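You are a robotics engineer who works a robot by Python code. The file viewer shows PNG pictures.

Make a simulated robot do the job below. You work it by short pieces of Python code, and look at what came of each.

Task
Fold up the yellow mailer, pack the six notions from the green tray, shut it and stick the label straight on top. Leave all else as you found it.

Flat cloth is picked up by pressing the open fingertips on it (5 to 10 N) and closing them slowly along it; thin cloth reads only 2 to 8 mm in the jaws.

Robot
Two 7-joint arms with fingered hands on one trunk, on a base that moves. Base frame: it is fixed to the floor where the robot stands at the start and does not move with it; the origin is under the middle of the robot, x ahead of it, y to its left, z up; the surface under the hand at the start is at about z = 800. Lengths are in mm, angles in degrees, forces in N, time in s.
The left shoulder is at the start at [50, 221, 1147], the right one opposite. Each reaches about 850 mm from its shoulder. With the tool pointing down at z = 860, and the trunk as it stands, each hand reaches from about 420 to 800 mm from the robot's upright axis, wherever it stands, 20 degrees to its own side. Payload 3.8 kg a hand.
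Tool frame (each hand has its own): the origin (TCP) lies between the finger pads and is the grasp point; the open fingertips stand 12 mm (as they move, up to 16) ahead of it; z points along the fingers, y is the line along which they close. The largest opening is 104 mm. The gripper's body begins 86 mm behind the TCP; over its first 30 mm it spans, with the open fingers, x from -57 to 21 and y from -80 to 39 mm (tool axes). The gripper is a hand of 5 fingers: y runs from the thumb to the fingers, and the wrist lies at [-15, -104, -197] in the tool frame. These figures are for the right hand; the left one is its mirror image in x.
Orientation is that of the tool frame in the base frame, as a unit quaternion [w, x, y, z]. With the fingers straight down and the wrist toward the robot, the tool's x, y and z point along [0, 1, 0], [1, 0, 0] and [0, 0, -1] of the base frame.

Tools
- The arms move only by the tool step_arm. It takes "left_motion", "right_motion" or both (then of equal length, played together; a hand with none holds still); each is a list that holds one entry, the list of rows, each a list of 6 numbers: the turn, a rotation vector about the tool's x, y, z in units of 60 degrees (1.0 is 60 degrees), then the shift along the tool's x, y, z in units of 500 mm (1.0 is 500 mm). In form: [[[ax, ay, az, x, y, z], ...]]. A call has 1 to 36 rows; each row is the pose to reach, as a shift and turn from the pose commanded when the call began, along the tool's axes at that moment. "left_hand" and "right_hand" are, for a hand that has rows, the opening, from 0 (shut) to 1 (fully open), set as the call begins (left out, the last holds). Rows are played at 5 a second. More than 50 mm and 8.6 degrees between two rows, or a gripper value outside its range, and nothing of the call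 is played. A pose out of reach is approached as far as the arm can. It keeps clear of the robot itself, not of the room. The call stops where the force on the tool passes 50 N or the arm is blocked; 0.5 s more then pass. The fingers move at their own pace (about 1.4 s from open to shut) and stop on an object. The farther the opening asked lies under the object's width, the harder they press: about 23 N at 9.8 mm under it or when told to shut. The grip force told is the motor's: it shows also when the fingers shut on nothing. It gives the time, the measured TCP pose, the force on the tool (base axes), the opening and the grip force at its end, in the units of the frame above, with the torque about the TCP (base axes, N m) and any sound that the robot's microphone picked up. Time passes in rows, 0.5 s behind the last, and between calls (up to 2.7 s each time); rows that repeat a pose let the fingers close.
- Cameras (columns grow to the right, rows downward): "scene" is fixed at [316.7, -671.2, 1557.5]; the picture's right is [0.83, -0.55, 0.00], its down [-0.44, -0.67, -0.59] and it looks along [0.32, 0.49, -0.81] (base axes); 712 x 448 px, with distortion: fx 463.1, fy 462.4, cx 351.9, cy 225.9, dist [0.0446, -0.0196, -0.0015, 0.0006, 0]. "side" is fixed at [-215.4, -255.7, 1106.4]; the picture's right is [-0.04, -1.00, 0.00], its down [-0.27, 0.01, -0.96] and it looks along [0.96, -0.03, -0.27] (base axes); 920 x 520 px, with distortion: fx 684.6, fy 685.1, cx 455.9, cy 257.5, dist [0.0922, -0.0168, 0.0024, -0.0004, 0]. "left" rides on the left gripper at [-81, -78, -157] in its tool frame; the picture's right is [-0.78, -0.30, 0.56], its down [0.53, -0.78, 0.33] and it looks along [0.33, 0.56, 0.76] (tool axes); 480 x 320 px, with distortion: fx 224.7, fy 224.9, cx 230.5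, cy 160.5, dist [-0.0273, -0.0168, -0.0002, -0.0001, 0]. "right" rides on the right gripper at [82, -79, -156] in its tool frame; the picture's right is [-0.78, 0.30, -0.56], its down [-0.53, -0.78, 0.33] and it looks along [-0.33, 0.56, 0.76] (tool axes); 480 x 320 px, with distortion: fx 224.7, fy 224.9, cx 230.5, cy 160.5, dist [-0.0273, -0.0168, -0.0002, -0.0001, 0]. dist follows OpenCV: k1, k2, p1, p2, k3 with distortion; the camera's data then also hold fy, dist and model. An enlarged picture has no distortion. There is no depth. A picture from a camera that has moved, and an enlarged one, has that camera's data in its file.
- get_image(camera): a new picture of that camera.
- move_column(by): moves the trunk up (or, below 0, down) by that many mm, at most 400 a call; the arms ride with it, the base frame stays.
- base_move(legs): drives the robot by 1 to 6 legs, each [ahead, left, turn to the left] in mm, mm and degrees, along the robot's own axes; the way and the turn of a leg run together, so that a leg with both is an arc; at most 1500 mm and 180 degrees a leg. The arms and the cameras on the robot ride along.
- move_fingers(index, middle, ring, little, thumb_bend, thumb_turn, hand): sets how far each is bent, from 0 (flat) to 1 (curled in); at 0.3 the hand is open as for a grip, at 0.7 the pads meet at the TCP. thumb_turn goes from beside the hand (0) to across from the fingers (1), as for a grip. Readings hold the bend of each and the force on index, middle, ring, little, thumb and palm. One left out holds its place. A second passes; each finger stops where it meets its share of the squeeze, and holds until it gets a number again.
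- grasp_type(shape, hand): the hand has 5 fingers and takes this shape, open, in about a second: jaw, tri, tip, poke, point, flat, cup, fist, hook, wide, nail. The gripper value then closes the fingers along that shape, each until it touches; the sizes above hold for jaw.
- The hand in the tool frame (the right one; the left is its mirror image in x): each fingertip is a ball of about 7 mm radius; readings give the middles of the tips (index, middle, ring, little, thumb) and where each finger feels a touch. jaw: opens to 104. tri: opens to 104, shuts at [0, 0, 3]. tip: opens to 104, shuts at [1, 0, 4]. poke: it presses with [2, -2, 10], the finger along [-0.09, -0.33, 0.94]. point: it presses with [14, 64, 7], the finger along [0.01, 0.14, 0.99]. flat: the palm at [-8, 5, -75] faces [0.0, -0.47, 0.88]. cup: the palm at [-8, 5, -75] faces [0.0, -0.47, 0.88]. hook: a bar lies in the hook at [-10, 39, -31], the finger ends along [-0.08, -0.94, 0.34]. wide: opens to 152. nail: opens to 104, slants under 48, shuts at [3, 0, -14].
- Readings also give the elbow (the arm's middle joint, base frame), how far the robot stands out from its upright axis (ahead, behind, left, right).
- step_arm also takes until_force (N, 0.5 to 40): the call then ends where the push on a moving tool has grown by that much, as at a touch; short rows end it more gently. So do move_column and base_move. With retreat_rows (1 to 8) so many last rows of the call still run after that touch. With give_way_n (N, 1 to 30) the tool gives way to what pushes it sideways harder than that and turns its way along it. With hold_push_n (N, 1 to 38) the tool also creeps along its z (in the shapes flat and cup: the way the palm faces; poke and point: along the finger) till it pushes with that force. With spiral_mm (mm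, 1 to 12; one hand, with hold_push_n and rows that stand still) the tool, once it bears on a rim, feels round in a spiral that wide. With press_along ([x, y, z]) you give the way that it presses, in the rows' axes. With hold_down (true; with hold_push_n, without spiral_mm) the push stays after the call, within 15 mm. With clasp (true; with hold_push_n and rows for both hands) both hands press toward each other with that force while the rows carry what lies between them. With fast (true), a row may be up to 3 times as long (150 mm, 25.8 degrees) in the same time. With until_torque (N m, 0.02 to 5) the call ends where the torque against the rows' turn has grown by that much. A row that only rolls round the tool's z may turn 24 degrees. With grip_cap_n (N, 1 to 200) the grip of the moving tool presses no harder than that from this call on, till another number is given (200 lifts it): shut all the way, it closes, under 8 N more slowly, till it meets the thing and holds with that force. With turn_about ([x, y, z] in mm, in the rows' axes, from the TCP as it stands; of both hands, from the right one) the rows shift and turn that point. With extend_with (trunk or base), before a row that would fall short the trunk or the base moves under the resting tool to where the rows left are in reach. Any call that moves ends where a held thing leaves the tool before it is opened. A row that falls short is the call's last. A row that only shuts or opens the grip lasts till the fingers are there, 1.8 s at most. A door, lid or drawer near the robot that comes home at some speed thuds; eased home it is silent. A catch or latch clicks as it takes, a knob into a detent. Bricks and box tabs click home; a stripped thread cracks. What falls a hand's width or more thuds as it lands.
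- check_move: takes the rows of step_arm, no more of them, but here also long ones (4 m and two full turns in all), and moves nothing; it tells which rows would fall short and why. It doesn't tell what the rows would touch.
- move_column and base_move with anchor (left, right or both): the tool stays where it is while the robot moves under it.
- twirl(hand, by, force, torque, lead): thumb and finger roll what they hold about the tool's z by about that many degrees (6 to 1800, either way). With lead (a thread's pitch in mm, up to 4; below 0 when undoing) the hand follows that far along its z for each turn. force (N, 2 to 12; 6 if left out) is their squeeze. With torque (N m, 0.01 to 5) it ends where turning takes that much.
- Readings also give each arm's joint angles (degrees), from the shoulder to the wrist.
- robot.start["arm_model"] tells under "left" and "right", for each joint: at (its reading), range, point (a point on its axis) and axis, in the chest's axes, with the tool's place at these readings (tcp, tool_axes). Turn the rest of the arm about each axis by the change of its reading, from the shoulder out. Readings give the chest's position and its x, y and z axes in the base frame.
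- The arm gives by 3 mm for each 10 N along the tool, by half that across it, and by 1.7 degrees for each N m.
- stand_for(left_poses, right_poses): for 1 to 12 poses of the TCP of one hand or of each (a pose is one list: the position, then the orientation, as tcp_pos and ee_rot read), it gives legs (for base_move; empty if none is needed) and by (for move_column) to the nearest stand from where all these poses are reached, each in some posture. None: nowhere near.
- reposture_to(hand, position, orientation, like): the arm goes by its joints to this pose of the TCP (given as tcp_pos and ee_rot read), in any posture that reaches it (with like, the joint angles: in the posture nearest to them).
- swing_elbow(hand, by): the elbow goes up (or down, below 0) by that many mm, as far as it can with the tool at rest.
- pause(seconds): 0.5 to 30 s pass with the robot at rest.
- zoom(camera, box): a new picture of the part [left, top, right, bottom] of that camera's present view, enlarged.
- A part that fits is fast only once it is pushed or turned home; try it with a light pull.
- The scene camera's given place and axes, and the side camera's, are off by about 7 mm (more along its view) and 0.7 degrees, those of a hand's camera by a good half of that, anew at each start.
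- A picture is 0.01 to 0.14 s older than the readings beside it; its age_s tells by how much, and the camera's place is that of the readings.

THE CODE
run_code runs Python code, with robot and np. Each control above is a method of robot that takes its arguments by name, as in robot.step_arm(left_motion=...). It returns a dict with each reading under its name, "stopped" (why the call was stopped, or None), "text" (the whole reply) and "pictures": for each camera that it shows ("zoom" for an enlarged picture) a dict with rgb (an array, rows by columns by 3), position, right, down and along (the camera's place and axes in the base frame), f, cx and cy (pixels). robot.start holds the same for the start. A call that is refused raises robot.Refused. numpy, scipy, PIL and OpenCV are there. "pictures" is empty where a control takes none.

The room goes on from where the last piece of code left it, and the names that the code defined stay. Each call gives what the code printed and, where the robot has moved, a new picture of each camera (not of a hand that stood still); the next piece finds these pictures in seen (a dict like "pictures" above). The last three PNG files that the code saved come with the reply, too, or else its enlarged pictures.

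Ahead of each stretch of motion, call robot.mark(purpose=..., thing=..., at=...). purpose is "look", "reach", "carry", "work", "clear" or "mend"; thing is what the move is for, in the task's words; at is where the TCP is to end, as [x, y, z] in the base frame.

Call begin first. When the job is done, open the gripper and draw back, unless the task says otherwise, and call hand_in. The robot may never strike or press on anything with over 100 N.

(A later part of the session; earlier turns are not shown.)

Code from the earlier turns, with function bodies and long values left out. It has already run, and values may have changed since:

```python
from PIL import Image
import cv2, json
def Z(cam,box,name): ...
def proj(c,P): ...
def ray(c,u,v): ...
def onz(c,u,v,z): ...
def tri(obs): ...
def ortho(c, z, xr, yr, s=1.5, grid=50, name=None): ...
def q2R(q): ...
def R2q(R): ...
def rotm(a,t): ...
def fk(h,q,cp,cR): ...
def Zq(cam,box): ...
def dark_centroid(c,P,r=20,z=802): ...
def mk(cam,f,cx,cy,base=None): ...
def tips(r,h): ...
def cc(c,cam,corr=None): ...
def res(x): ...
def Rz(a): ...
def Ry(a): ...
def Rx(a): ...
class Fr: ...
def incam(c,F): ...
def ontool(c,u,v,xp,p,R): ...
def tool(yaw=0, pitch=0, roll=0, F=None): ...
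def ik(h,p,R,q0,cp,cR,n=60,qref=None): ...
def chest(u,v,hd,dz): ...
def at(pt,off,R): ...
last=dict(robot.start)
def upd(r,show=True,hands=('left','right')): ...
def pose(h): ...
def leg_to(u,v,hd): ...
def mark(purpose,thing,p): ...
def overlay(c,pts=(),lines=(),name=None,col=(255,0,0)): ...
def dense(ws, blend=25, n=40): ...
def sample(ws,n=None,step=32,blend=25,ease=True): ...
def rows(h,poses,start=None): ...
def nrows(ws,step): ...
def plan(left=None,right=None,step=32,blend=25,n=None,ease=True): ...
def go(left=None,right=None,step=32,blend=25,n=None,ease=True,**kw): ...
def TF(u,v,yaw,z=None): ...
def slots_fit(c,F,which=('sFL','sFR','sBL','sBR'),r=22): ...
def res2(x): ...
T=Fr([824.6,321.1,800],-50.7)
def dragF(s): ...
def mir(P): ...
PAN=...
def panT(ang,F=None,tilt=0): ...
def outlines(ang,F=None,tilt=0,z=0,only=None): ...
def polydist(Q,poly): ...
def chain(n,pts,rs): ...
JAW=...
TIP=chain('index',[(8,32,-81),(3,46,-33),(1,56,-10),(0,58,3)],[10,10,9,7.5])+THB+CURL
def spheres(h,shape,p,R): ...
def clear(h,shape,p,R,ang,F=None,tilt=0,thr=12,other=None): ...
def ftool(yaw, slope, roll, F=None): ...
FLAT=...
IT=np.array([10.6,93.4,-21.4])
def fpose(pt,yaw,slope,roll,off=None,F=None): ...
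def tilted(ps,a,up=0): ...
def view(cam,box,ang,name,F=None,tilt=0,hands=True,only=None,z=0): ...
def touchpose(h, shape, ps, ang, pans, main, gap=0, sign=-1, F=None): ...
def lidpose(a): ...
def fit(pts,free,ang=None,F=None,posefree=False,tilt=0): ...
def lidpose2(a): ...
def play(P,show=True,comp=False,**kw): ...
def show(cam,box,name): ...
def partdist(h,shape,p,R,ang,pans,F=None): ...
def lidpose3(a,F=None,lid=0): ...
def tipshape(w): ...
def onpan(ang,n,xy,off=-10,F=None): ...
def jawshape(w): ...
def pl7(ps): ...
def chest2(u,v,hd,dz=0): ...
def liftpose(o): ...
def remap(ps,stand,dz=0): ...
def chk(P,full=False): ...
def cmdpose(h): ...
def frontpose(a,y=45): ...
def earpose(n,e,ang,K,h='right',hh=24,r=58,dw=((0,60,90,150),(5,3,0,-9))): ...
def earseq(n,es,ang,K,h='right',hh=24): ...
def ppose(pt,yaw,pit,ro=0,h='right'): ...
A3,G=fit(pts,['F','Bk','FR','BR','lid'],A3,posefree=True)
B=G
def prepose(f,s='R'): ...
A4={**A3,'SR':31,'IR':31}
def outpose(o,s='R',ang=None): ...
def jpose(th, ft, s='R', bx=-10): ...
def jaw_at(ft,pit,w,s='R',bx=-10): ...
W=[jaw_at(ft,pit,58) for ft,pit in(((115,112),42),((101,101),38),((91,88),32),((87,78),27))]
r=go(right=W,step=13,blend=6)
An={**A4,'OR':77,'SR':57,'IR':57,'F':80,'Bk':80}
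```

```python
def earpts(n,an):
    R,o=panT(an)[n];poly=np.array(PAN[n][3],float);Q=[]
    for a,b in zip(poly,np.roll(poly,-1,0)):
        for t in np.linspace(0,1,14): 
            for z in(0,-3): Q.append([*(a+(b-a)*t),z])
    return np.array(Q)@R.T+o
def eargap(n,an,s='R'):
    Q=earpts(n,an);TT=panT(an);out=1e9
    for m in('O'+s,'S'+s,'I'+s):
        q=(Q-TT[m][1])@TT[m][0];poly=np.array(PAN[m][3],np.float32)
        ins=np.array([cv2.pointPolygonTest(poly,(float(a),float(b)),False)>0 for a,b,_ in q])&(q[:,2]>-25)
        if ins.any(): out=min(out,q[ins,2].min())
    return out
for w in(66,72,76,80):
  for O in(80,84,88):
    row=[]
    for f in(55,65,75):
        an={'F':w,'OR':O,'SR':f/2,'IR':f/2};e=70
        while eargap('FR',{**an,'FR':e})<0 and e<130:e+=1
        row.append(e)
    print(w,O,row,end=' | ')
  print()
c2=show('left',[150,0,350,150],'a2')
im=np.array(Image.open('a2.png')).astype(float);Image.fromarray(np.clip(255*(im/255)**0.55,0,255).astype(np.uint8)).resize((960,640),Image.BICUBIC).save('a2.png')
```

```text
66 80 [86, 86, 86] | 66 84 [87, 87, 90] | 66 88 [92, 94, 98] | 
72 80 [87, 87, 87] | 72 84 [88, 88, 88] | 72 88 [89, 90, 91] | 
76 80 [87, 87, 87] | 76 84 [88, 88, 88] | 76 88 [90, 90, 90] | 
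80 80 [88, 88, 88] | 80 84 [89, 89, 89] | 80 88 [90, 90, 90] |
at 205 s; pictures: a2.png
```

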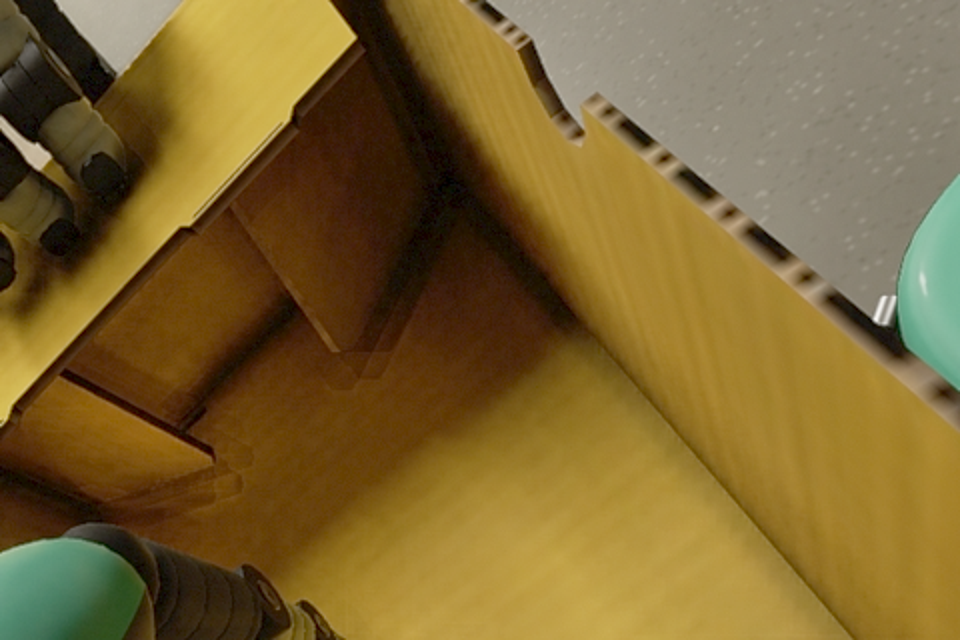

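```python
def jaw_th(th,pit,w,s='R',bx=-10):
    th=np.array(th,float);ft=th+(w+14)*np.array([-np.cos(np.radians(pit)),np.sin(np.radians(pit))]);return jpose(th,ft,s,bx)[0]
W=[jaw_at((92,104),38,58),jaw_at((104,121),47,58),jaw_th((162,64),54,58)]
mark('mend','yellow mailer right inner wall',W[-1][0])
r=go(right=W,step=15,blend=8,comp=True);print(r.get('right_touch'),B.l(tips(last,'right')).round(0))
def bright(name,g=0.55,k=2):
    im=np.array(Image.open(name+'.png')).astype(float);im=Image.fromarray(np.clip(255*(im/255)**g,0,255).astype(np.uint8));im.resize((im.width*k,im.height*k),Image.BICUBIC).save(name+'.png')
An={**A4,'OR':73,'SR':34,'IR':34,'F':72,'Bk':75,'FR':86,'BR':86}
c2=view('left',[150,0,350,150],An,'a1');bright('a1')
mark('work','yellow mailer right side wall',jaw_th((139,64),50,58)[0])
r=go(right=[jaw_th((150,64),52,58),jaw_th((139,64),50,58)],step=10,blend=5);print(r.get('right_touch'),B.l(tips(last,'right')).round(0))
An={**A4,'OR':89,'SR':32,'IR':32,'F':72,'Bk':75,'FR':90,'BR':90}
c2=view('left',[150,0,350,150],An,'a2');bright('a2');c1=view('right',[60,60,330,300],An,'a3')
```

```text
t 207.3 stopped: None {}
  right T [  -7.2 -507.6   97.5] F [ 0.7 -0.1  0.1] w 58.8 ff [0.1, 0.4, 0.0, 0.1, 0.0, 0.1] q [38, 25, -33, 75, 124, -59, -88] elb [-320. -847.  151.]
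[None, [-7.6, 35.3, 12.2], None, None, None] [[ -18. -122.  121.]
 [  -1. -121.  121.]
 [  17. -125.  124.]
 [  32. -133.  132.]
 [ -12. -166.   63.]]
t 208.9 stopped: None {}
  right T [  -3.3 -479.2   97.4] F [ 0.7 -0.9  0. ] w 57.8 ff [0.0, 0.3, 0.0, 0.0, 0.8, 0.0] q [41, 23, -38, 74, 122, -56, -86] elb [-307. -841.  154.]
[None, [-9.0, 34.4, 12.4], None, None, [-1.1, -32.8, 7.7]] [[ -17.  -92.  120.]
 [  -1.  -91.  119.]
 [  18.  -95.  123.]
 [  33. -102.  132.]
 [ -11. -139.   64.]]
at 210 s; pictures: scene, right, side, a1.png, a2.png, a3.png
```

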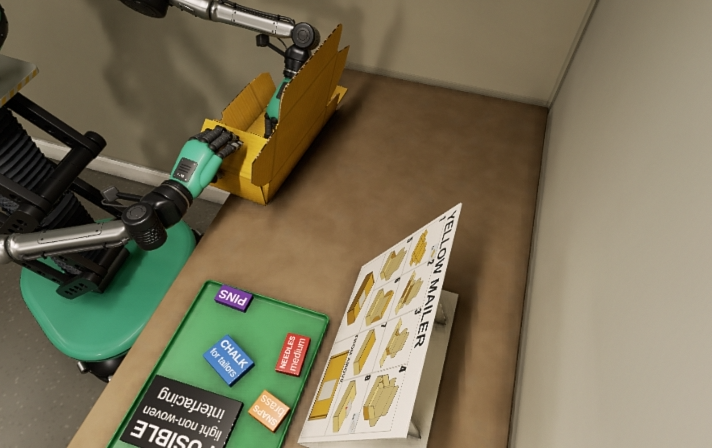

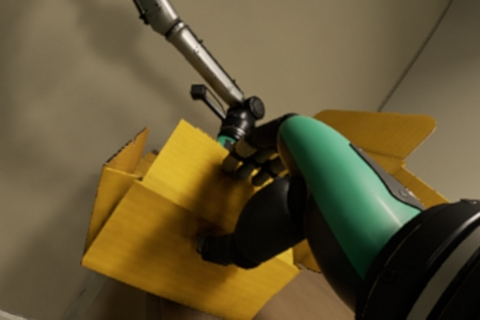

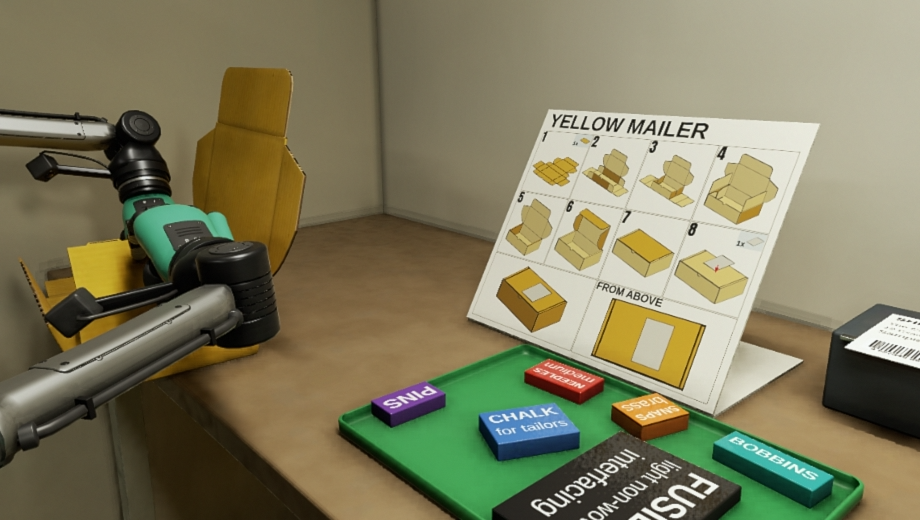

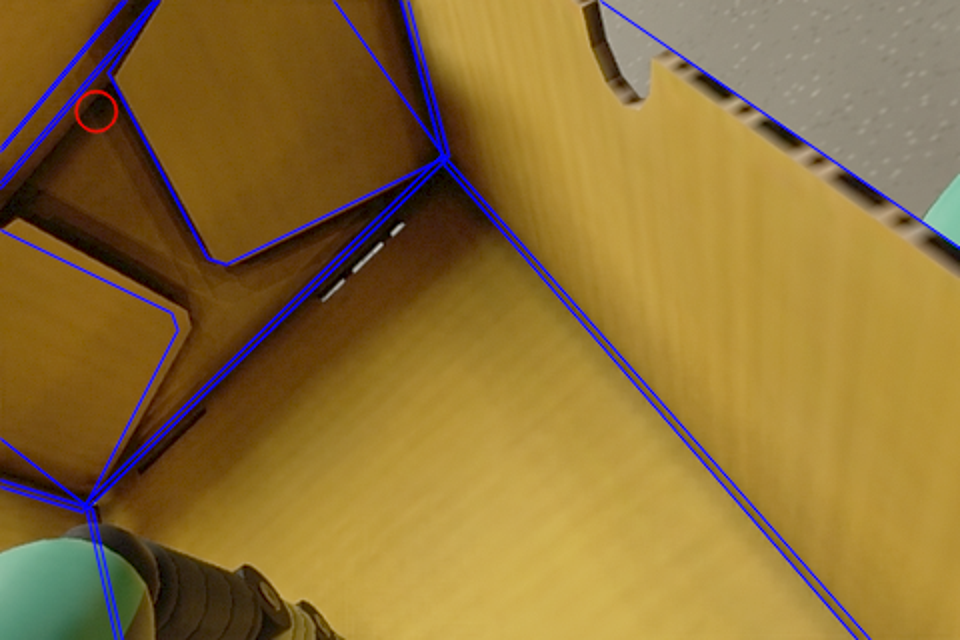

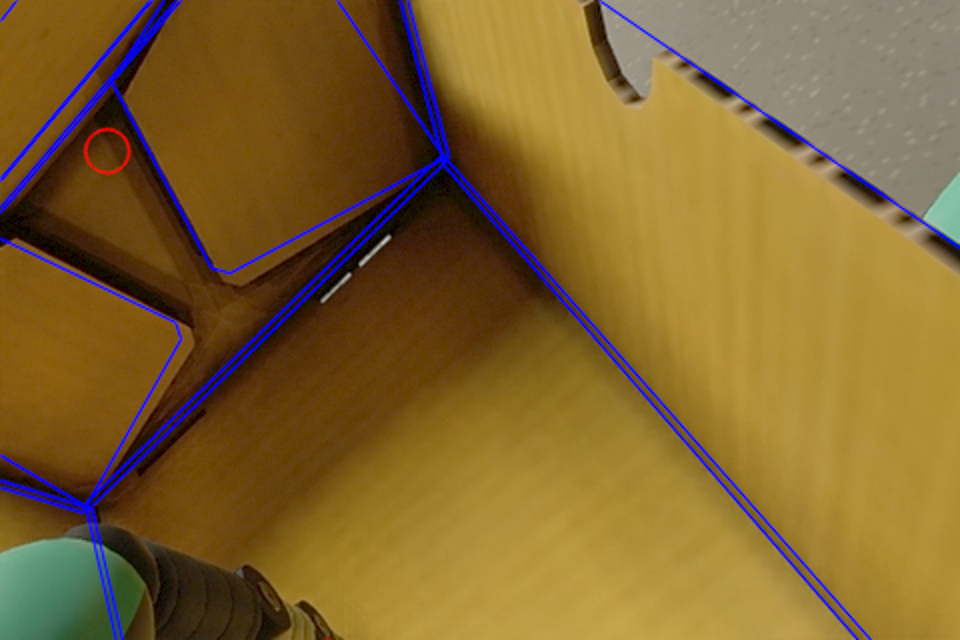

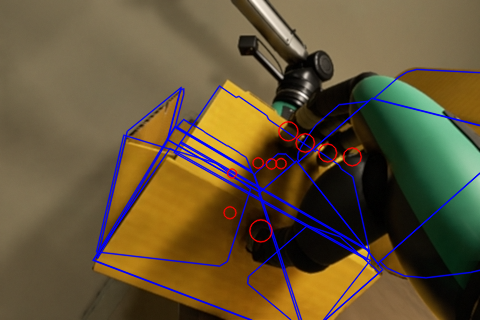

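```python
def jaw_ix(ix,thy,roll=8,w=58,s='R',bx=-16):
    # index tip centre at ix=(|y|,z); thumb centre at |y|=thy
    sg=-1 if s=='R' else 1
    pit=np.degrees(np.arccos(min(1,(thy-ix[0])/(w+14))));R=B.R@Ry(-roll)@B.R.T@tool(-sg*90,pit,0,F=B)
    return B.w([bx,sg*ix[0],ix[1]])-R@np.array([-sg*6.5,w/2+7,3.8]),R
W=[jaw_ix((88,115),139,6),jaw_ix((85.5,110),139),jaw_ix((82.5,100),139),jaw_ix((81.5,91),139),jaw_ix((82,82),139)]
print([ (B.l(p+R@[6.5,36,3.8]).round(0),B.l(p+R@[-11,36,3.8]).round(0),B.l(p+R@[0,-36,3]).round(0)) for p,R in W[::2]])
mark('work','yellow mailer right inner wall',W[-1][0])
r=go(right=W,step=11,blend=4);print(r.get('right_touch'),B.l(tips(last,'right')).round(0))
An={**A4,'OR':89,'SR':45,'IR':55,'F':75,'Bk':77,'FR':90,'BR':90}
c2=view('left',[150,0,350,150],An,'a2');bright('a2');c1=view('right',[60,60,330,300],An,'a3')
```

```text
[(array([-16., -88., 115.]), array([  1., -88., 117.]), array([  -4., -140.,   66.])), (array([-16., -83., 100.]), array([  1., -82., 102.]), array([  -3., -139.,   57.])), (array([-16., -82.,  82.]), array([  1., -82.,  84.]), array([  -4., -139.,   40.]))]
t 212.8 stopped: None {}
  right T [   2.9 -472.8   72.6] F [0.3 3.5 8.8] w 64.2 ff [5.4, 4.3, 0.0, 0.0, 0.1, 0.0] q [45, 25, -44, 78, 110, -50, -82] elb [-297. -843.  162.]
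[[7.8, 39.2, 8.4], [-7.4, 40.1, 11.7], None, None, None] [[ -14.  -77.   90.]
 [   2.  -77.   93.]
 [  19.  -83.   97.]
 [  32.  -88.  109.]
 [  -2. -137.   44.]]
at 214 s; pictures: scene, right, side, a2.png, a3.png
```

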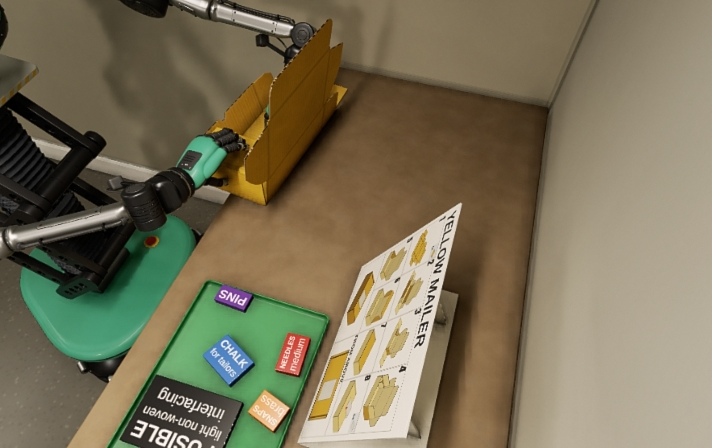

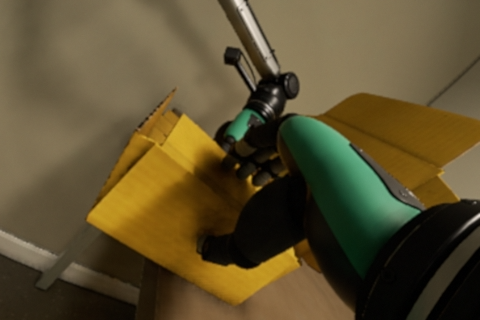

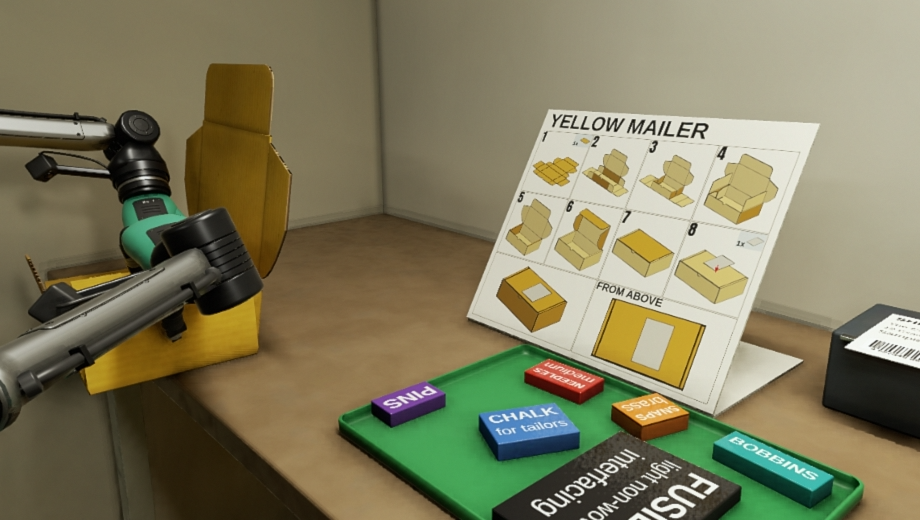

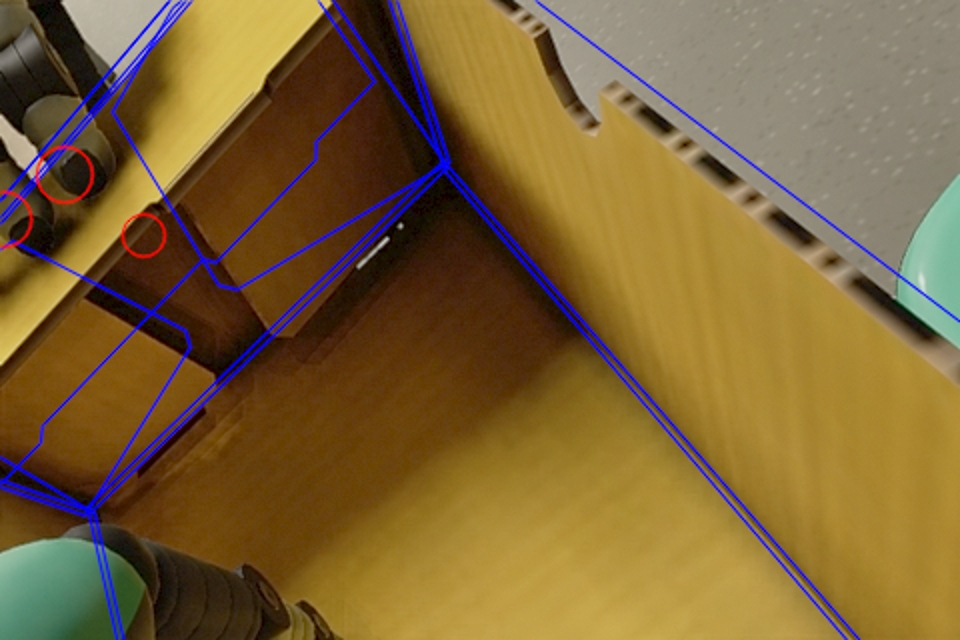

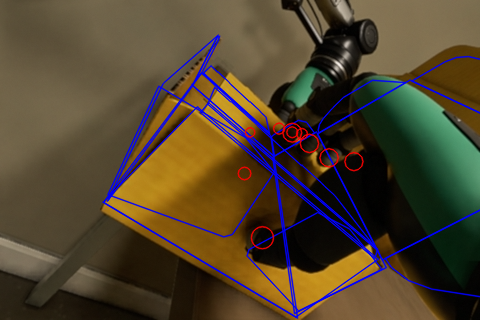

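```python
c1=show('right',[110,95,220,185],'a1');bright('a1',0.7)
c2=show('left',[170,0,330,130],'a2');bright('a2')
c3=show('scene',[225,130,300,210],'a3')
```

```text
at 217 s; pictures: a1.png, a2.png, a3.png
```

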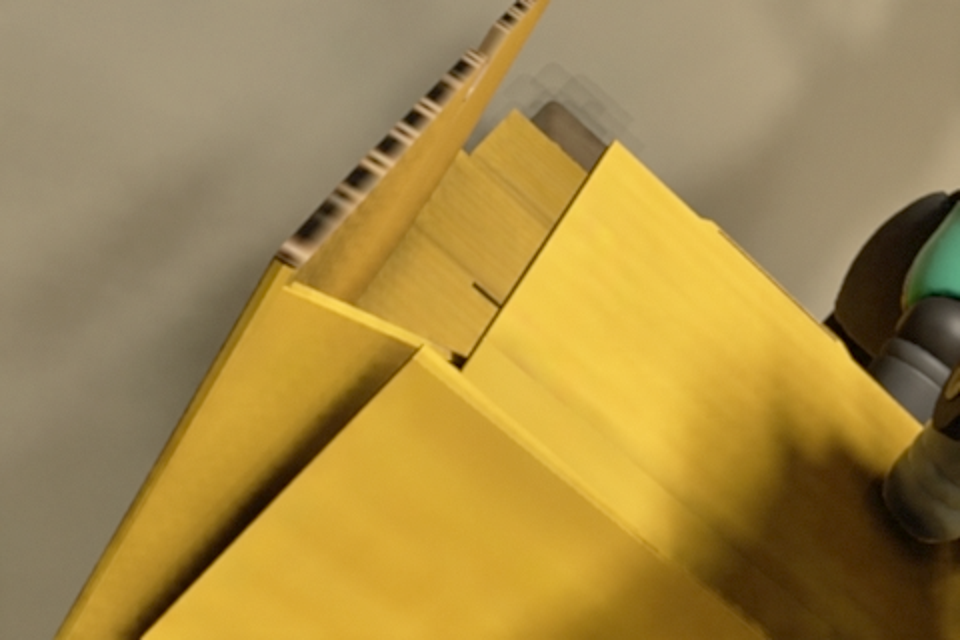

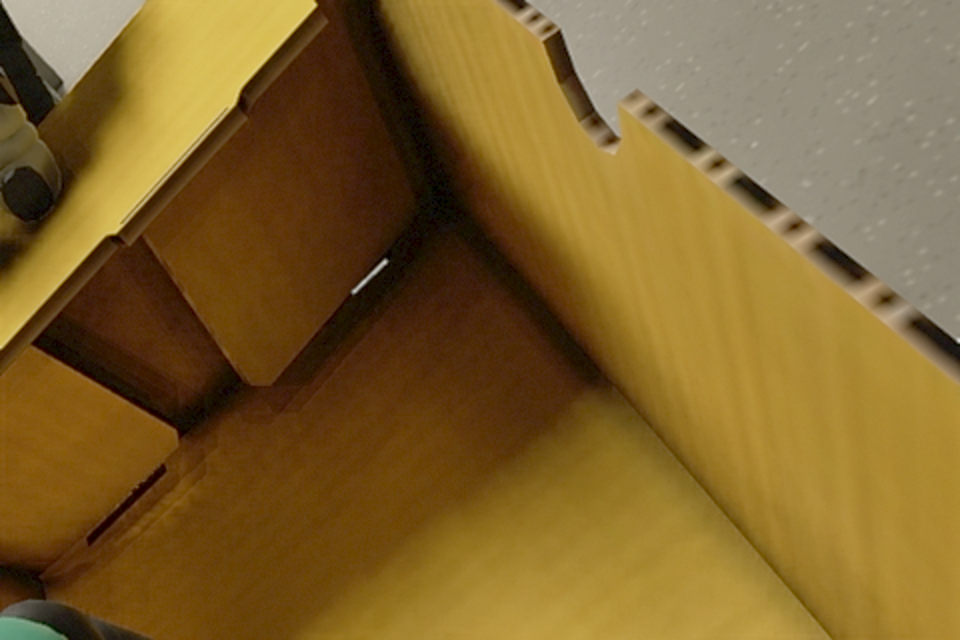

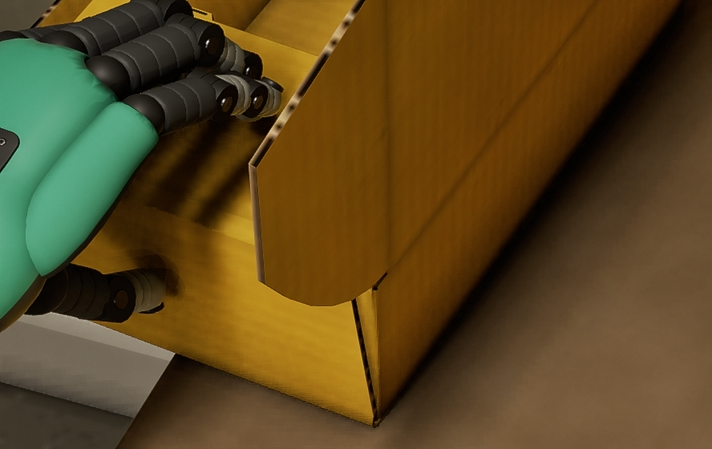

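```python
import inspect
c3=show('scene',[0,60,260,300],'a')
c4=show('side',[0,100,460,520],'b')
c1=show('right',[0,0,480,320],'c')
print(c3['rgb'].shape,c4['rgb'].shape,c1['rgb'].shape)
```

```text
(449, 712, 3) (518, 920, 3) (320, 480, 3)
at 220 s; pictures: a.png, b.png, c.png
```

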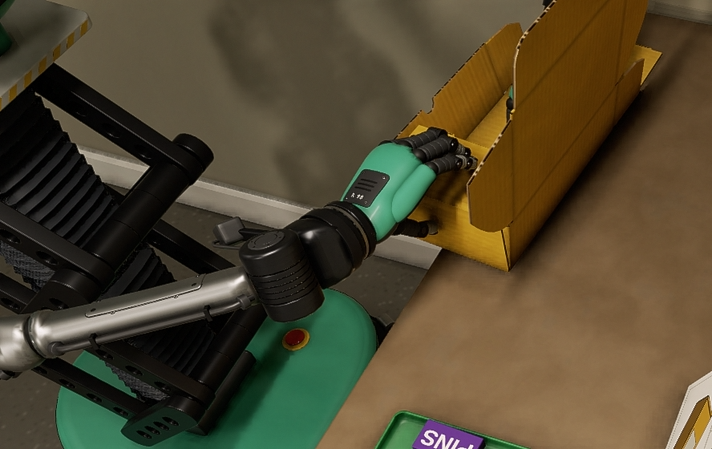

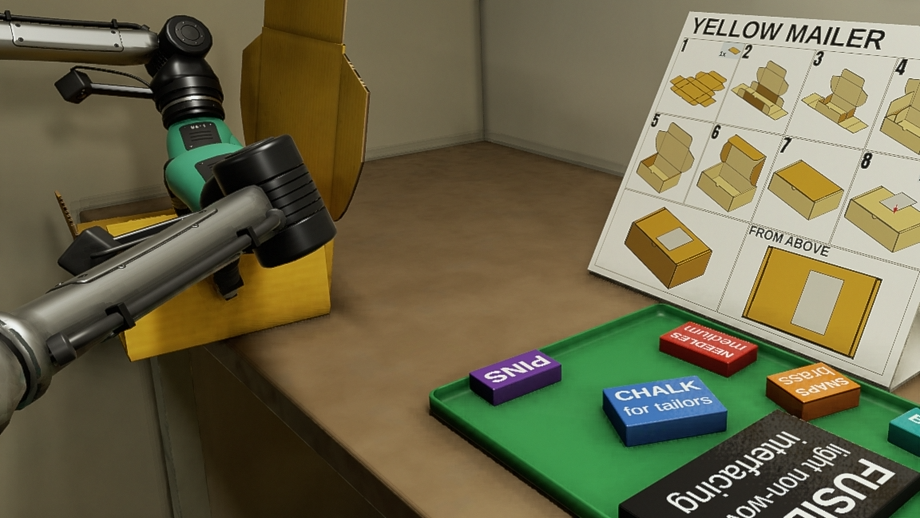

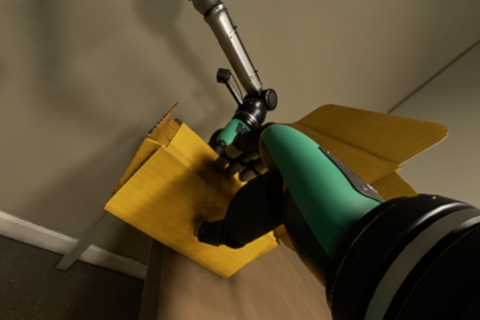

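```python
c2=show('left',[0,0,480,320],'a')
def big(cam,box,name,k=2):
    c=cc(Zq(cam,box),cam);im=Image.fromarray(c['rgb']);im=im.resize((im.width*k,im.height*k),Image.LANCZOS)
    a=np.asarray(im).astype(float)/255;a=a**0.7;Image.fromarray((a*255).astype(np.uint8)).save(name+'.png');return c
c1=big('right',[90,80,300,220],'b')
c3=big('scene',[50,130,230,250],'c')
```

```text
at 223 s; pictures: a.png, b.png, c.png
```

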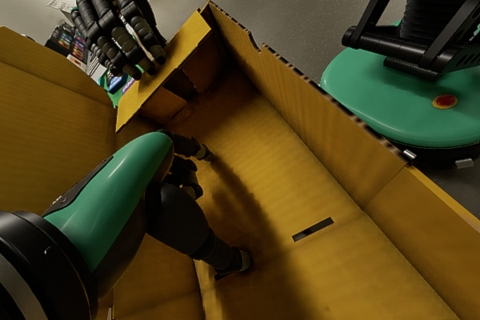

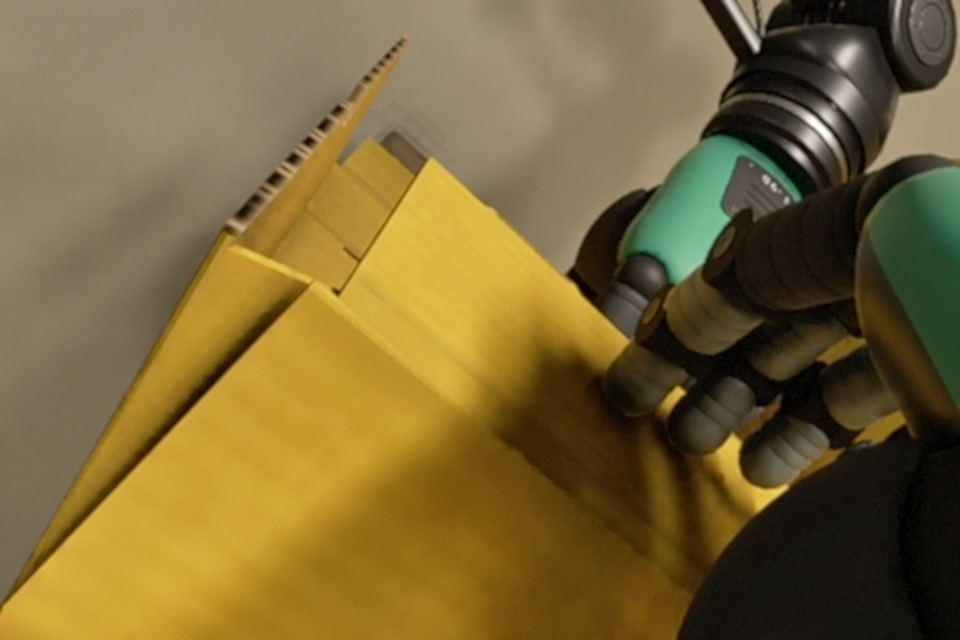

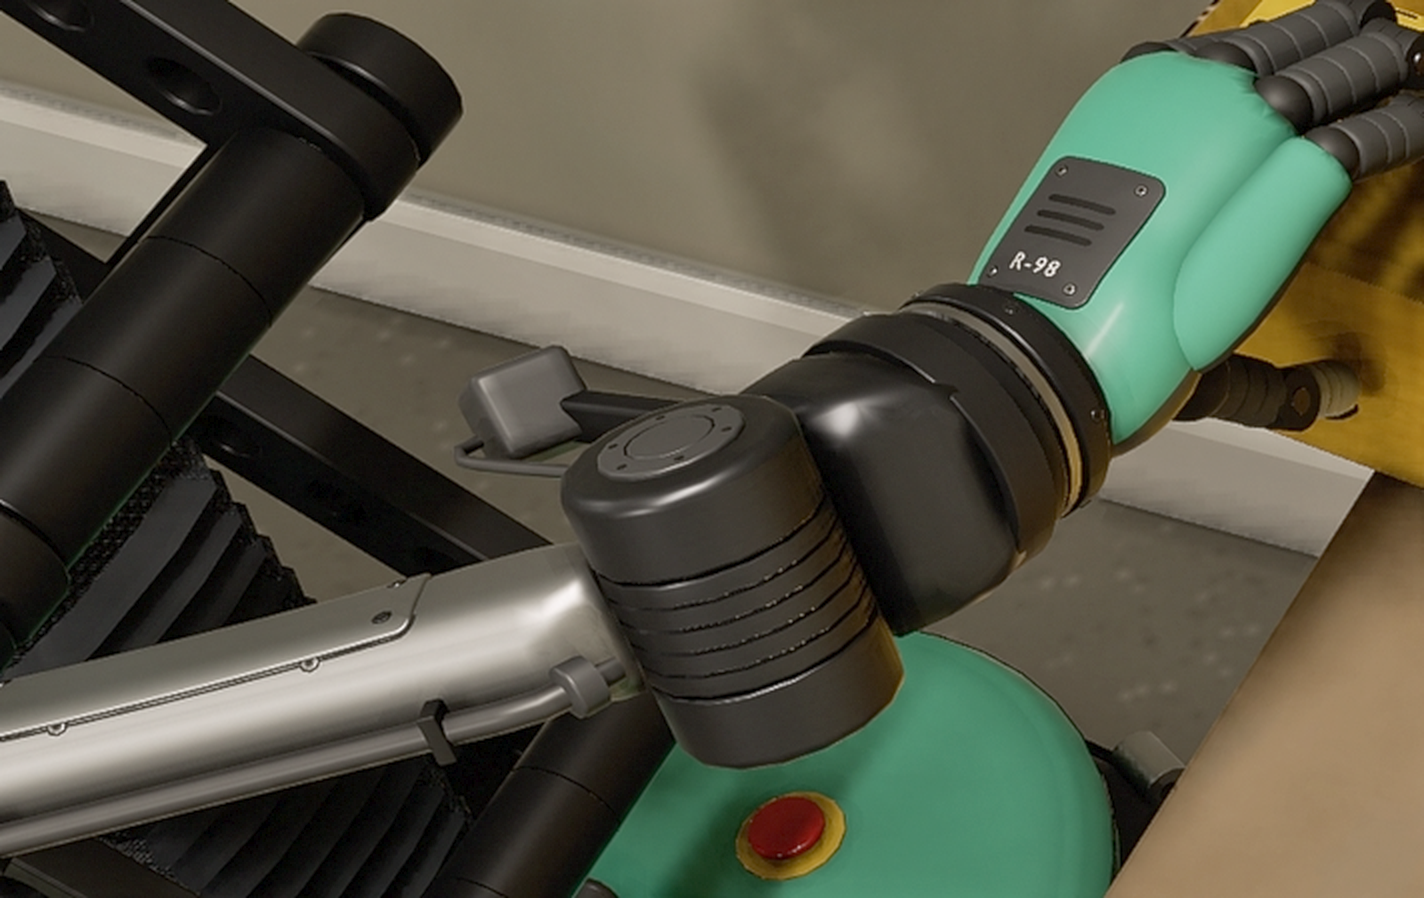

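```python
c2=big('left',[100,0,280,160],'a')
c3=big('scene',[150,100,260,230],'c',k=1)
for k,v in PAN.items(): print(k,v)
print(A3,A4)
```

```text
base (None, None, None, [(-80, -129), (-80, 129), (80, 129), (80, -129)])
F ('base', (-80, 0), (0, 1), [(-80, -125.5), (-80, 125.5), (-158, 125.5), (-158, -125.5)])
Bk ('base', (80, 0), (0, -1), [(80, -125.5), (80, 125.5), (158.5, 125.5), (158.5, -125.5)])
lid ('Bk', (158.5, 0), (0, -1), [(158.5, -118.5), (158.5, 118.5), (313, 118.5), (313, -118.5)])
tuck ('lid', (313, 0), (0, -1), [(313, -113), (313, 113), (365, 113), (378, 107), (385, 92), (385, -92), (378, -107), (365, -113)])
FL ('F', (0, 125.5), (1, 0), [(-83, 125.5), (-83, 197), (-87, 201), (-139.5, 201), (-151, 176), (-155, 125.5)])
BL ('Bk', (0, 125.5), (1, 0), [(83, 125.5), (83, 197), (87, 201), (139.5, 201), (151, 176), (155, 125.5)])
DL ('lid', (0, 118.5), (1, 0), [(161, 118.5), (162, 128), (168, 143), (178, 155), (200, 172), (226, 187.5), (281.5, 187.5), (306, 118.5)])
OL ('base', (0, 129), (1, 0), [(-80, 129), (-80, 208), (80, 208), (80, 129)])
SL ('OL', (0, 208), (1, 0), [(-77, 208), (-77, 215), (77, 215), (77, 208)])
IL ('SL', (0, 215), (1, 0), [(-77, 215), (-73.3, 290.3), (-58, 290.3), (-56, 294), (-28, 294), (-26, 290.3), (26, 290.3), (28, 294), (56, 294), (58, 290.3), (73.3, 290.3), (77, 215)])
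FR ('F', (0, -125.5), (-1, 0), [(-83, -125.5), (-83, -197), (-87, -201), (-139.5, -201), (-151, -176), (-155, -125.5)])
BR ('Bk', (0, -125.5), (-1, 0), [(83, -125.5), (83, -197), (87, -201), (139.5, -201), (151, -176), (155, -125.5)])
DR ('lid', (0, -118.5), (-1, 0), [(161, -118.5), (162, -128), (168, -143), (178, -155), (200, -172), (226, -187.5), (281.5, -187.5), (306, -118.5)])
OR ('base', (0, -129), (-1, 0), [(-80, -129), (-80, -208), (80, -208), (80, -129)])
SR ('OR', (0, -208), (-1, 0), [(-77, -208), (-77, -215), (77, -215), (77, -208)])
IR ('SR', (0, -215), (-1, 0), [(-77, -215), (-73.3, -290.3), (-58, -290.3), (-56, -294), (-28, -294), (-26, -290.3), (26, -290.3), (28, -294), (56, -294), (58, -290.3), (73.3, -290.3), (77, -215)])
{'Bk': 67.8, 'lid': 0.4, 'DR': 5, 'F': 64.4, 'FR': 83.7, 'BR': 80.6} {'Bk': 67.8, 'lid': 0.4, 'DR': 5, 'F': 64.4, 'FR': 83.7, 'BR': 80.6, 'SR': 31, 'IR': 31}
at 226 s; pictures: a.png, c.png
```

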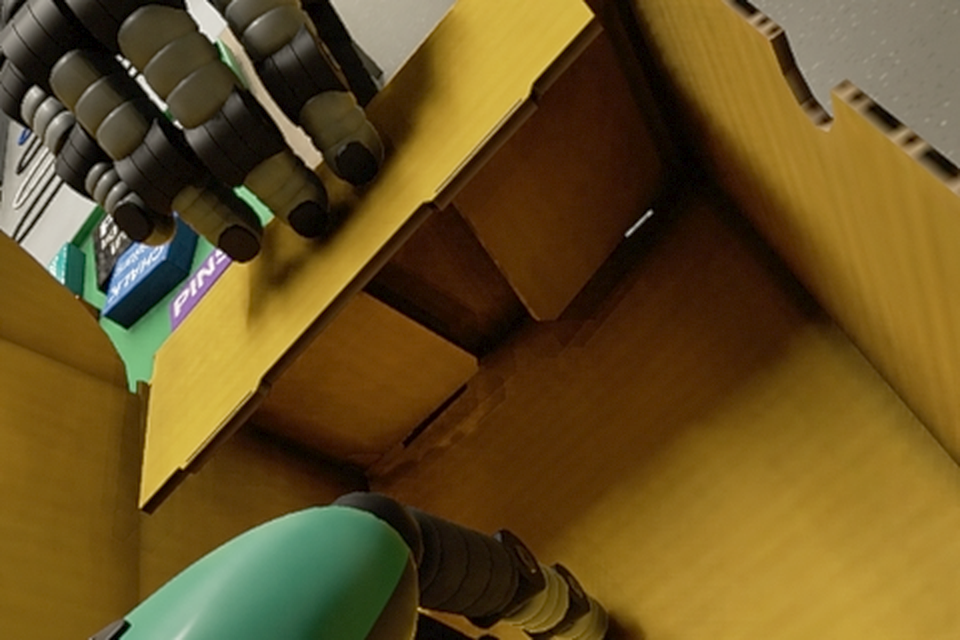

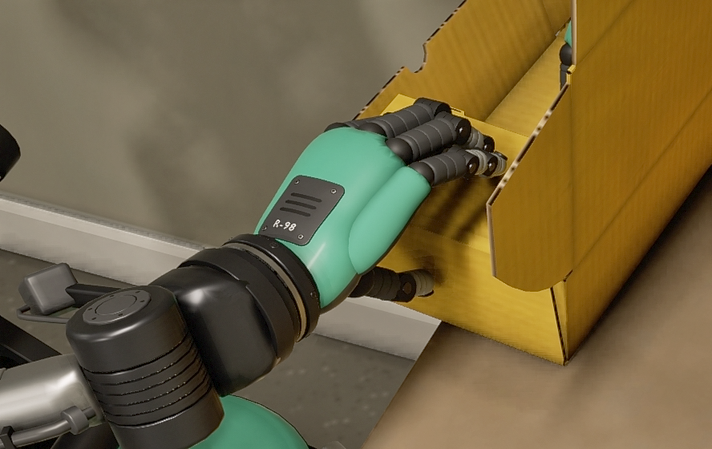

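```python
h=lambda *a: np.array(a)/2
pts=[(c2,'IR',(-73.3,-290.3,-3),h(597,14)),(c2,'IR',(73.3,-290.3,-3),h(140,508)),(c2,'IR',(-27,-291,-3),h(432,201)),(c2,'IR',(27,-291,-3),h(263,380)),
(c2,'FR',(-84,-200,0),h(541,320)),(c2,'BR',(84,-200,0),h(478,362)),
(c1,'OR',(-80,-208,-3),h(315,281)),(c1,'IR',(-77,-215,-3),h(340,292)),(c1,'IR',(-73.3,-290.3,-3),h(431,157)),(c1,'F',(-158,-125.5,-3),h(225,230)),(c1,'F',(-158,125.5,-1.5),h(406,37)),
(c3,'OR',(80,-129,-3),np.array([565,364])),(c3,'OR',(80,-208,-3),np.array([551,287])),(c3,'Bk',(158.5,-125.5,-3),np.array([565,281]))]
A5,G=fit(pts,['F','Bk','FR','BR','OR','SR','IR'],dict(A4,F=81,Bk=81,FR=100,BR=100,OR=90,SR=45,IR=45),posefree=True)
A5b=fit(pts,['F','Bk','FR','BR','OR','SR','IR'],A5)
overlay(c2,[],outlines(A5,G,z=-1.5),'a');overlay(c1,[],outlines(A5,G,z=-1.5),'b');overlay(c3,[],outlines(A5,G,z=-1.5),'c')
TT=panT(A5,G)
for n,ps in [('FR',[(-83,-201),(-139.5,-201),(-151,-176),(-155,-125.5)]),('BR',[(83,-201),(139.5,-201),(151,-176),(155,-125.5)]),('IR',[(0,-215),(0,-290)]),('SR',[(0,-208)])]:
    print(n,[G.l(TT[n][0]@np.array([*p,-1.5])+TT[n][1]).round(1).tolist() for p in ps])
```

```text
{'Bk': 82.3, 'lid': 0.4, 'DR': 5, 'F': 80.5, 'FR': 114.7, 'BR': 104.8, 'SR': 111.5, 'IR': -27.3, 'OR': 90.8} res [-2.2, 1.5, 0.8, -0.4, -1.9, 0.0, -0.4, -0.4, -0.8, 2.3, -0.1, 0.0, 1.5, 0.9, 0.6, -0.6, -1.2, 1.3, 1.7, -1.3, -1.2, -1.5, -1.3, 1.8, -4.9, -5.6, -0.0, -0.1] [  19.5 -365.3    3. ] -5.9
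{'Bk': 82.0, 'lid': 0.4, 'DR': 5, 'F': 79.9, 'FR': 113.9, 'BR': 104.0, 'SR': 116.6, 'IR': -31.4, 'OR': 89.6} res [-2.1, 2.0, 0.6, -0.7, -2.1, 0.4, -0.6, -0.3, -1.0, 2.5, 0.1, -0.0, 1.2, 0.1, 0.0, -1.0, -0.9, 1.3, 1.1, -3.1, -0.1, -0.8, -1.2, 0.7, -5.6, -5.4, 0.5, -0.9] [  20.5 -363.4    3. ] -6.5
FR [[-12.8, -94.0, 12.8], [-22.2, -94.0, 68.5], [-46.5, -104.4, 76.1], [-92.4, -125.5, 72.5]]
BR [[8.1, -106.2, 11.3], [15.6, -106.2, 67.2], [41.1, -112.6, 75.4], [90.0, -125.5, 72.8]]
IR [[-0.0, -121.4, 74.8], [0.0, -46.7, 81.4]]
SR [[0.0, -127.9, 77.5]]
at 226 s; pictures: a.png, b.png, c.png
```

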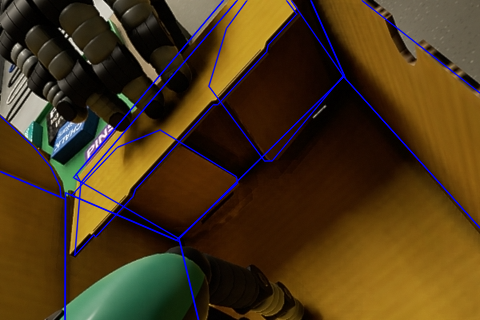

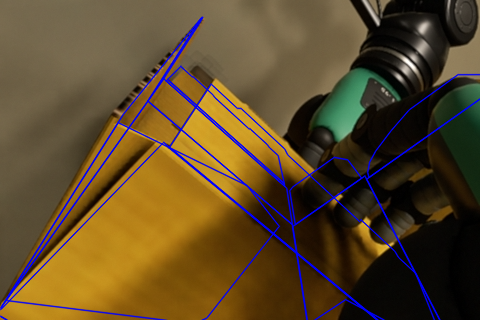

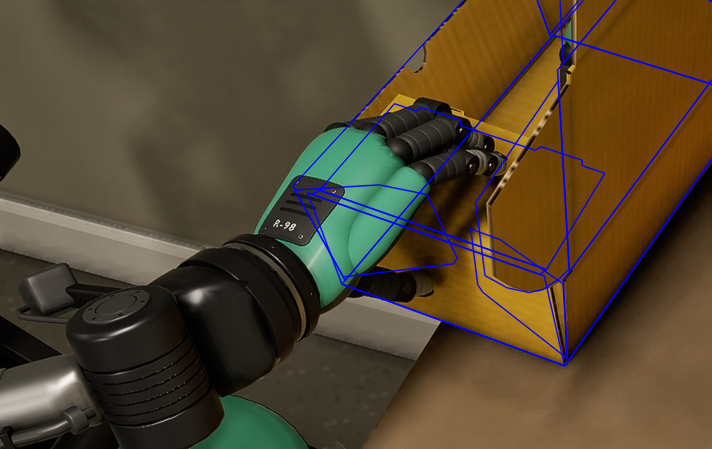

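```python
print(FLAT);print(TIP);print(JAW)
print(B.l(pose('left')[0]),(B.R.T@pose('left')[1]).round(2))
```

```text
[('index', (8, 32, -81), (10, 68, -47), 10, 10), ('index', (10, 68, -47), (10.6, 93.4, -21.4), 10, 7.5), ('middle', (-10, 36, -86), (-10, 78, -48), 10, 10), ('middle', (-10, 78, -48), (-11, 107, -19), 10, 7.5), ('ring', (-28, 32, -83), (-31, 70, -49), 10, 10), ('ring', (-31, 70, -49), (-32, 96, -24), 10, 7.5), ('little', (-45, 24, -80), (-54, 76, -35), 10, 7.5), ('thumb', (22, -26, -92), (35, 10, -70), 16, 13), ('thumb', (35, 10, -70), (41, 56, -47.5), 13, 8)]
[('index', (8, 32, -81), (3, 46, -33), 10, 10), ('index', (3, 46, -33), (1, 56, -10), 10, 9), ('index', (1, 56, -10), (0, 58, 3), 9, 7.5), ('thumb', (0, -26, -88), (0, -41, -48), 18, 14), ('thumb', (0, -41, -48), (0, -53, -15), 14, 11), ('thumb', (0, -53, -15), (0, -59, 2), 11, 8), ('curl', (-10, 32, -83), (-10, 22, -32), 10, 10), ('curl', (-10, 22, -32), (-10, -5, -50), 10, 8), ('curl', (-27, 32, -83), (-27, 22, -32), 10, 10), ('curl', (-27, 22, -32), (-27, -5, -50), 10, 8), ('curl', (-42, 32, -83), (-42, 22, -32), 10, 10), ('curl', (-42, 22, -32), (-42, -5, -50), 10, 8)]
[('index', (8, 32, -81), (7, 46, -33), 10, 10), ('index', (7, 46, -33), (6, 56, -10), 10, 9), ('index', (6, 56, -10), (6, 59, 3), 9, 7.5), ('thumb', (0, -26, -88), (0, -41, -48), 18, 14), ('thumb', (0, -41, -48), (0, -53, -15), 14, 11), ('thumb', (0, -53, -15), (0, -59, 2), 11, 8), ('middle', (-10, 36, -86), (-10, 65, -40), 10, 10), ('middle', (-10, 65, -40), (-11, 68, -10), 10, 9), ('middle', (-11, 68, -10), (-11, 59, 4), 9, 7.5), ('ring', (-28, 32, -83), (-28, 58, -42), 10, 10), ('ring', (-28, 58, -42), (-28, 63, -14), 10, 9), ('ring', (-28, 63, -14), (-28, 60, 0), 9, 7.5), ('little', (-45, 24, -80), (-44, 45, -48), 10, 10), ('little',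 (-44, 45, -48), (-43, 57, -19), 10, 7.5)]
[19.16773587 59.18080425  6.4       ] [[ 1.   -0.05  0.01]
 [-0.05 -1.   -0.01]
 [ 0.01  0.01 -1.  ]]
at 226 s; pictures: none, as the robot has not moved
```

```python
print(IT)
A6=dict(A5b,SR=80,IR=6,OR=90)
Rp=pose('right')
for yaw in(-90,-84):
  for sl in (14,18,22,26):
    for z in (24,30):
        p,R=fpose([-21,-116,z],yaw,sl,0,off=(-10.6,93.4,-21.4))
        print(yaw,sl,z,B.l(p).round(0),clear('left',FLAT,p,R,dict(A6,FR=90,BR=90),thr=16,other=('right',JAW,*Rp)))
p,R=fpose([-21,-116,27],-90,20,0,off=(-10.6,93.4,-21.4))
p0=(B.w([11,68,24]),ftool(-90,30,0))
P=plan(left=[p0,fpose([-21,-40,32],-90,21,0,off=(-10.6,93.4,-21.4)),(p,R)]);r=chk(P,True)
print(T.l(last['left_elbow']))
```

```text
[ 10.6  93.4 -21.4]
-90 14 24 [-10. -44. -39.] {'base': (14.3, 'thumb'), 'F': (-25.2, 'cam'), 'FL': (-17.9, 'cam'), 'FR': (0.5, 'index'), 'BR': (-0.6, 'ring'), 'OR': (-7.5, 'middle'), 'HAND': (11.4, 'middle', 'thumb')}
-90 14 30 [-10. -44. -33.] {'F': (-26.0, 'cam'), 'FL': (-15.6, 'cam'), 'FR': (0.5, 'index'), 'BR': (-0.6, 'ring'), 'OR': (-7.5, 'middle'), 'IR': (14.6, 'middle'), 'HAND': (11.3, 'middle', 'thumb')}
-90 18 24 [-10. -39. -34.] {'F': (-19.7, 'cam'), 'FL': (-5.8, 'cam'), 'FR': (0.5, 'index'), 'BR': (-0.8, 'ring'), 'OR': (-7.5, 'middle'), 'IR': (14.7, 'middle'), 'HAND': (11.3, 'middle', 'thumb')}
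-90 18 30 [-10. -39. -28.] {'F': (-13.7, 'cam'), 'FL': (-0.7, 'cam'), 'FR': (0.5, 'index'), 'BR': (-0.8, 'ring'), 'OR': (-7.5, 'middle'), 'IR': (9.1, 'middle'), 'HAND': (10.9, 'middle', 'thumb')}
-90 22 24 [-10. -36. -28.] {'F': (-4.7, 'cam'), 'FL': (9.7, 'cam'), 'FR': (0.5, 'index'), 'BR': (-1.1, 'ring'), 'OR': (-7.5, 'middle'), 'IR': (8.7, 'middle'), 'HAND': (11.3, 'middle', 'thumb')}
-90 22 30 [-10. -36. -22.] {'F': (1.3, 'cam'), 'FL': (14.6, 'cam'), 'FR': (0.5, 'index'), 'BR': (-1.1, 'ring'), 'OR': (-7.5, 'middle'), 'IR': (3.3, 'middle'), 'HAND': (10.7, 'middle', 'thumb')}
-90 26 24 [-10. -32. -22.] {'F': (10.0, 'cam'), 'FR': (0.5, 'index'), 'BR': (-1.3, 'ring'), 'OR': (-7.5, 'middle'), 'IR': (2.8, 'middle'), 'HAND': (11.3, 'middle', 'thumb')}
-90 26 30 [-10. -32. -16.] {'F': (16.0, 'cam'), 'FR': (0.5, 'index'), 'BR': (-1.3, 'ring'), 'OR': (-7.5, 'middle'), 'IR': (-2.7, 'middle'), 'HAND': (10.6, 'middle', 'thumb')}
-84 14 24 [-18. -43. -39.] {'base': (14.3, 'thumb'), 'F': (-2.7, 'cam'), 'FL': (7.7, 'cam'), 'FR': (0.5, 'index'), 'BR': (-1.5, 'middle'), 'OR': (-6.8, 'middle'), 'HAND': (13.8, 'middle', 'thumb')}
-84 14 30 [-18. -43. -33.] {'F': (-3.7, 'cam'), 'FL': (8.3, 'cam'), 'FR': (0.5, 'index'), 'BR': (-0.6, 'middle'), 'OR': (-6.8, 'middle'), 'IR': (15.1, 'middle'), 'HAND': (13.6, 'middle', 'thumb')}
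-84 18 24 [-18. -39. -34.] {'F': (-3.3, 'cam'), 'FL': (12.6, 'cam'), 'FR': (0.5, 'index'), 'BR': (-1.6, 'middle'), 'OR': (-7.1, 'middle'), 'IR': (15.3, 'middle'), 'HAND': (13.6, 'middle', 'thumb')}
-84 18 30 [-18. -39. -28.] {'F': (-0.9, 'cam'), 'FL': (15.1, 'cam'), 'FR': (0.5, 'index'), 'BR': (-0.8, 'middle'), 'OR': (-7.1, 'middle'), 'IR': (9.5, 'middle'), 'HAND': (13.3, 'middle', 'thumb')}
-84 22 24 [-19. -35. -28.] {'F': (4.4, 'cam'), 'FR': (0.5, 'index'), 'BR': (-1.8, 'middle'), 'OR': (-7.3, 'middle'), 'IR': (9.0, 'palm'), 'HAND': (13.6, 'middle', 'thumb')}
-84 22 30 [-19. -35. -22.] {'F': (8.9, 'cam'), 'FR': (0.5, 'index'), 'BR': (-0.9, 'middle'), 'OR': (-7.3, 'middle'), 'IR': (4.1, 'middle'), 'HAND': (13.1, 'middle', 'thumb')}
-84 26 24 [-19. -31. -22.] {'F': (15.9, 'cam'), 'FR': (0.5, 'index'), 'BR': (-1.9, 'middle'), 'OR': (-7.4, 'middle'), 'IR': (2.7, 'palm'), 'HAND': (13.6, 'middle', 'thumb')}
-84 26 30 [-19. -31. -16.] {'FR': (0.5, 'index'), 'BR': (-1.1, 'middle'), 'OR': (-7.4, 'middle'), 'IR': (-1.6, 'middle'), 'HAND': (12.9, 'middle', 'thumb')}
left hand would fall short: row 2, 3, 4, 5 (row 2: the arm is stretched; short by 4.0 mm and 2.0 degrees; another posture of the arm reaches the last pose; with extend_with the robot looks for a place from which the rows are in reach)
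left fingertips at the last pose, as now bent (base frame): [[474.0, 37.0, 782.0], [541.0, 69.0, 805.0], [555.0, 59.0, 811.0], [564.0, 51.0, 816.0], [566.0, 97.0, 740.0]]
[-237.48926936 -249.89505185  277.5       ]
at 228 s; pictures: scene, side
```

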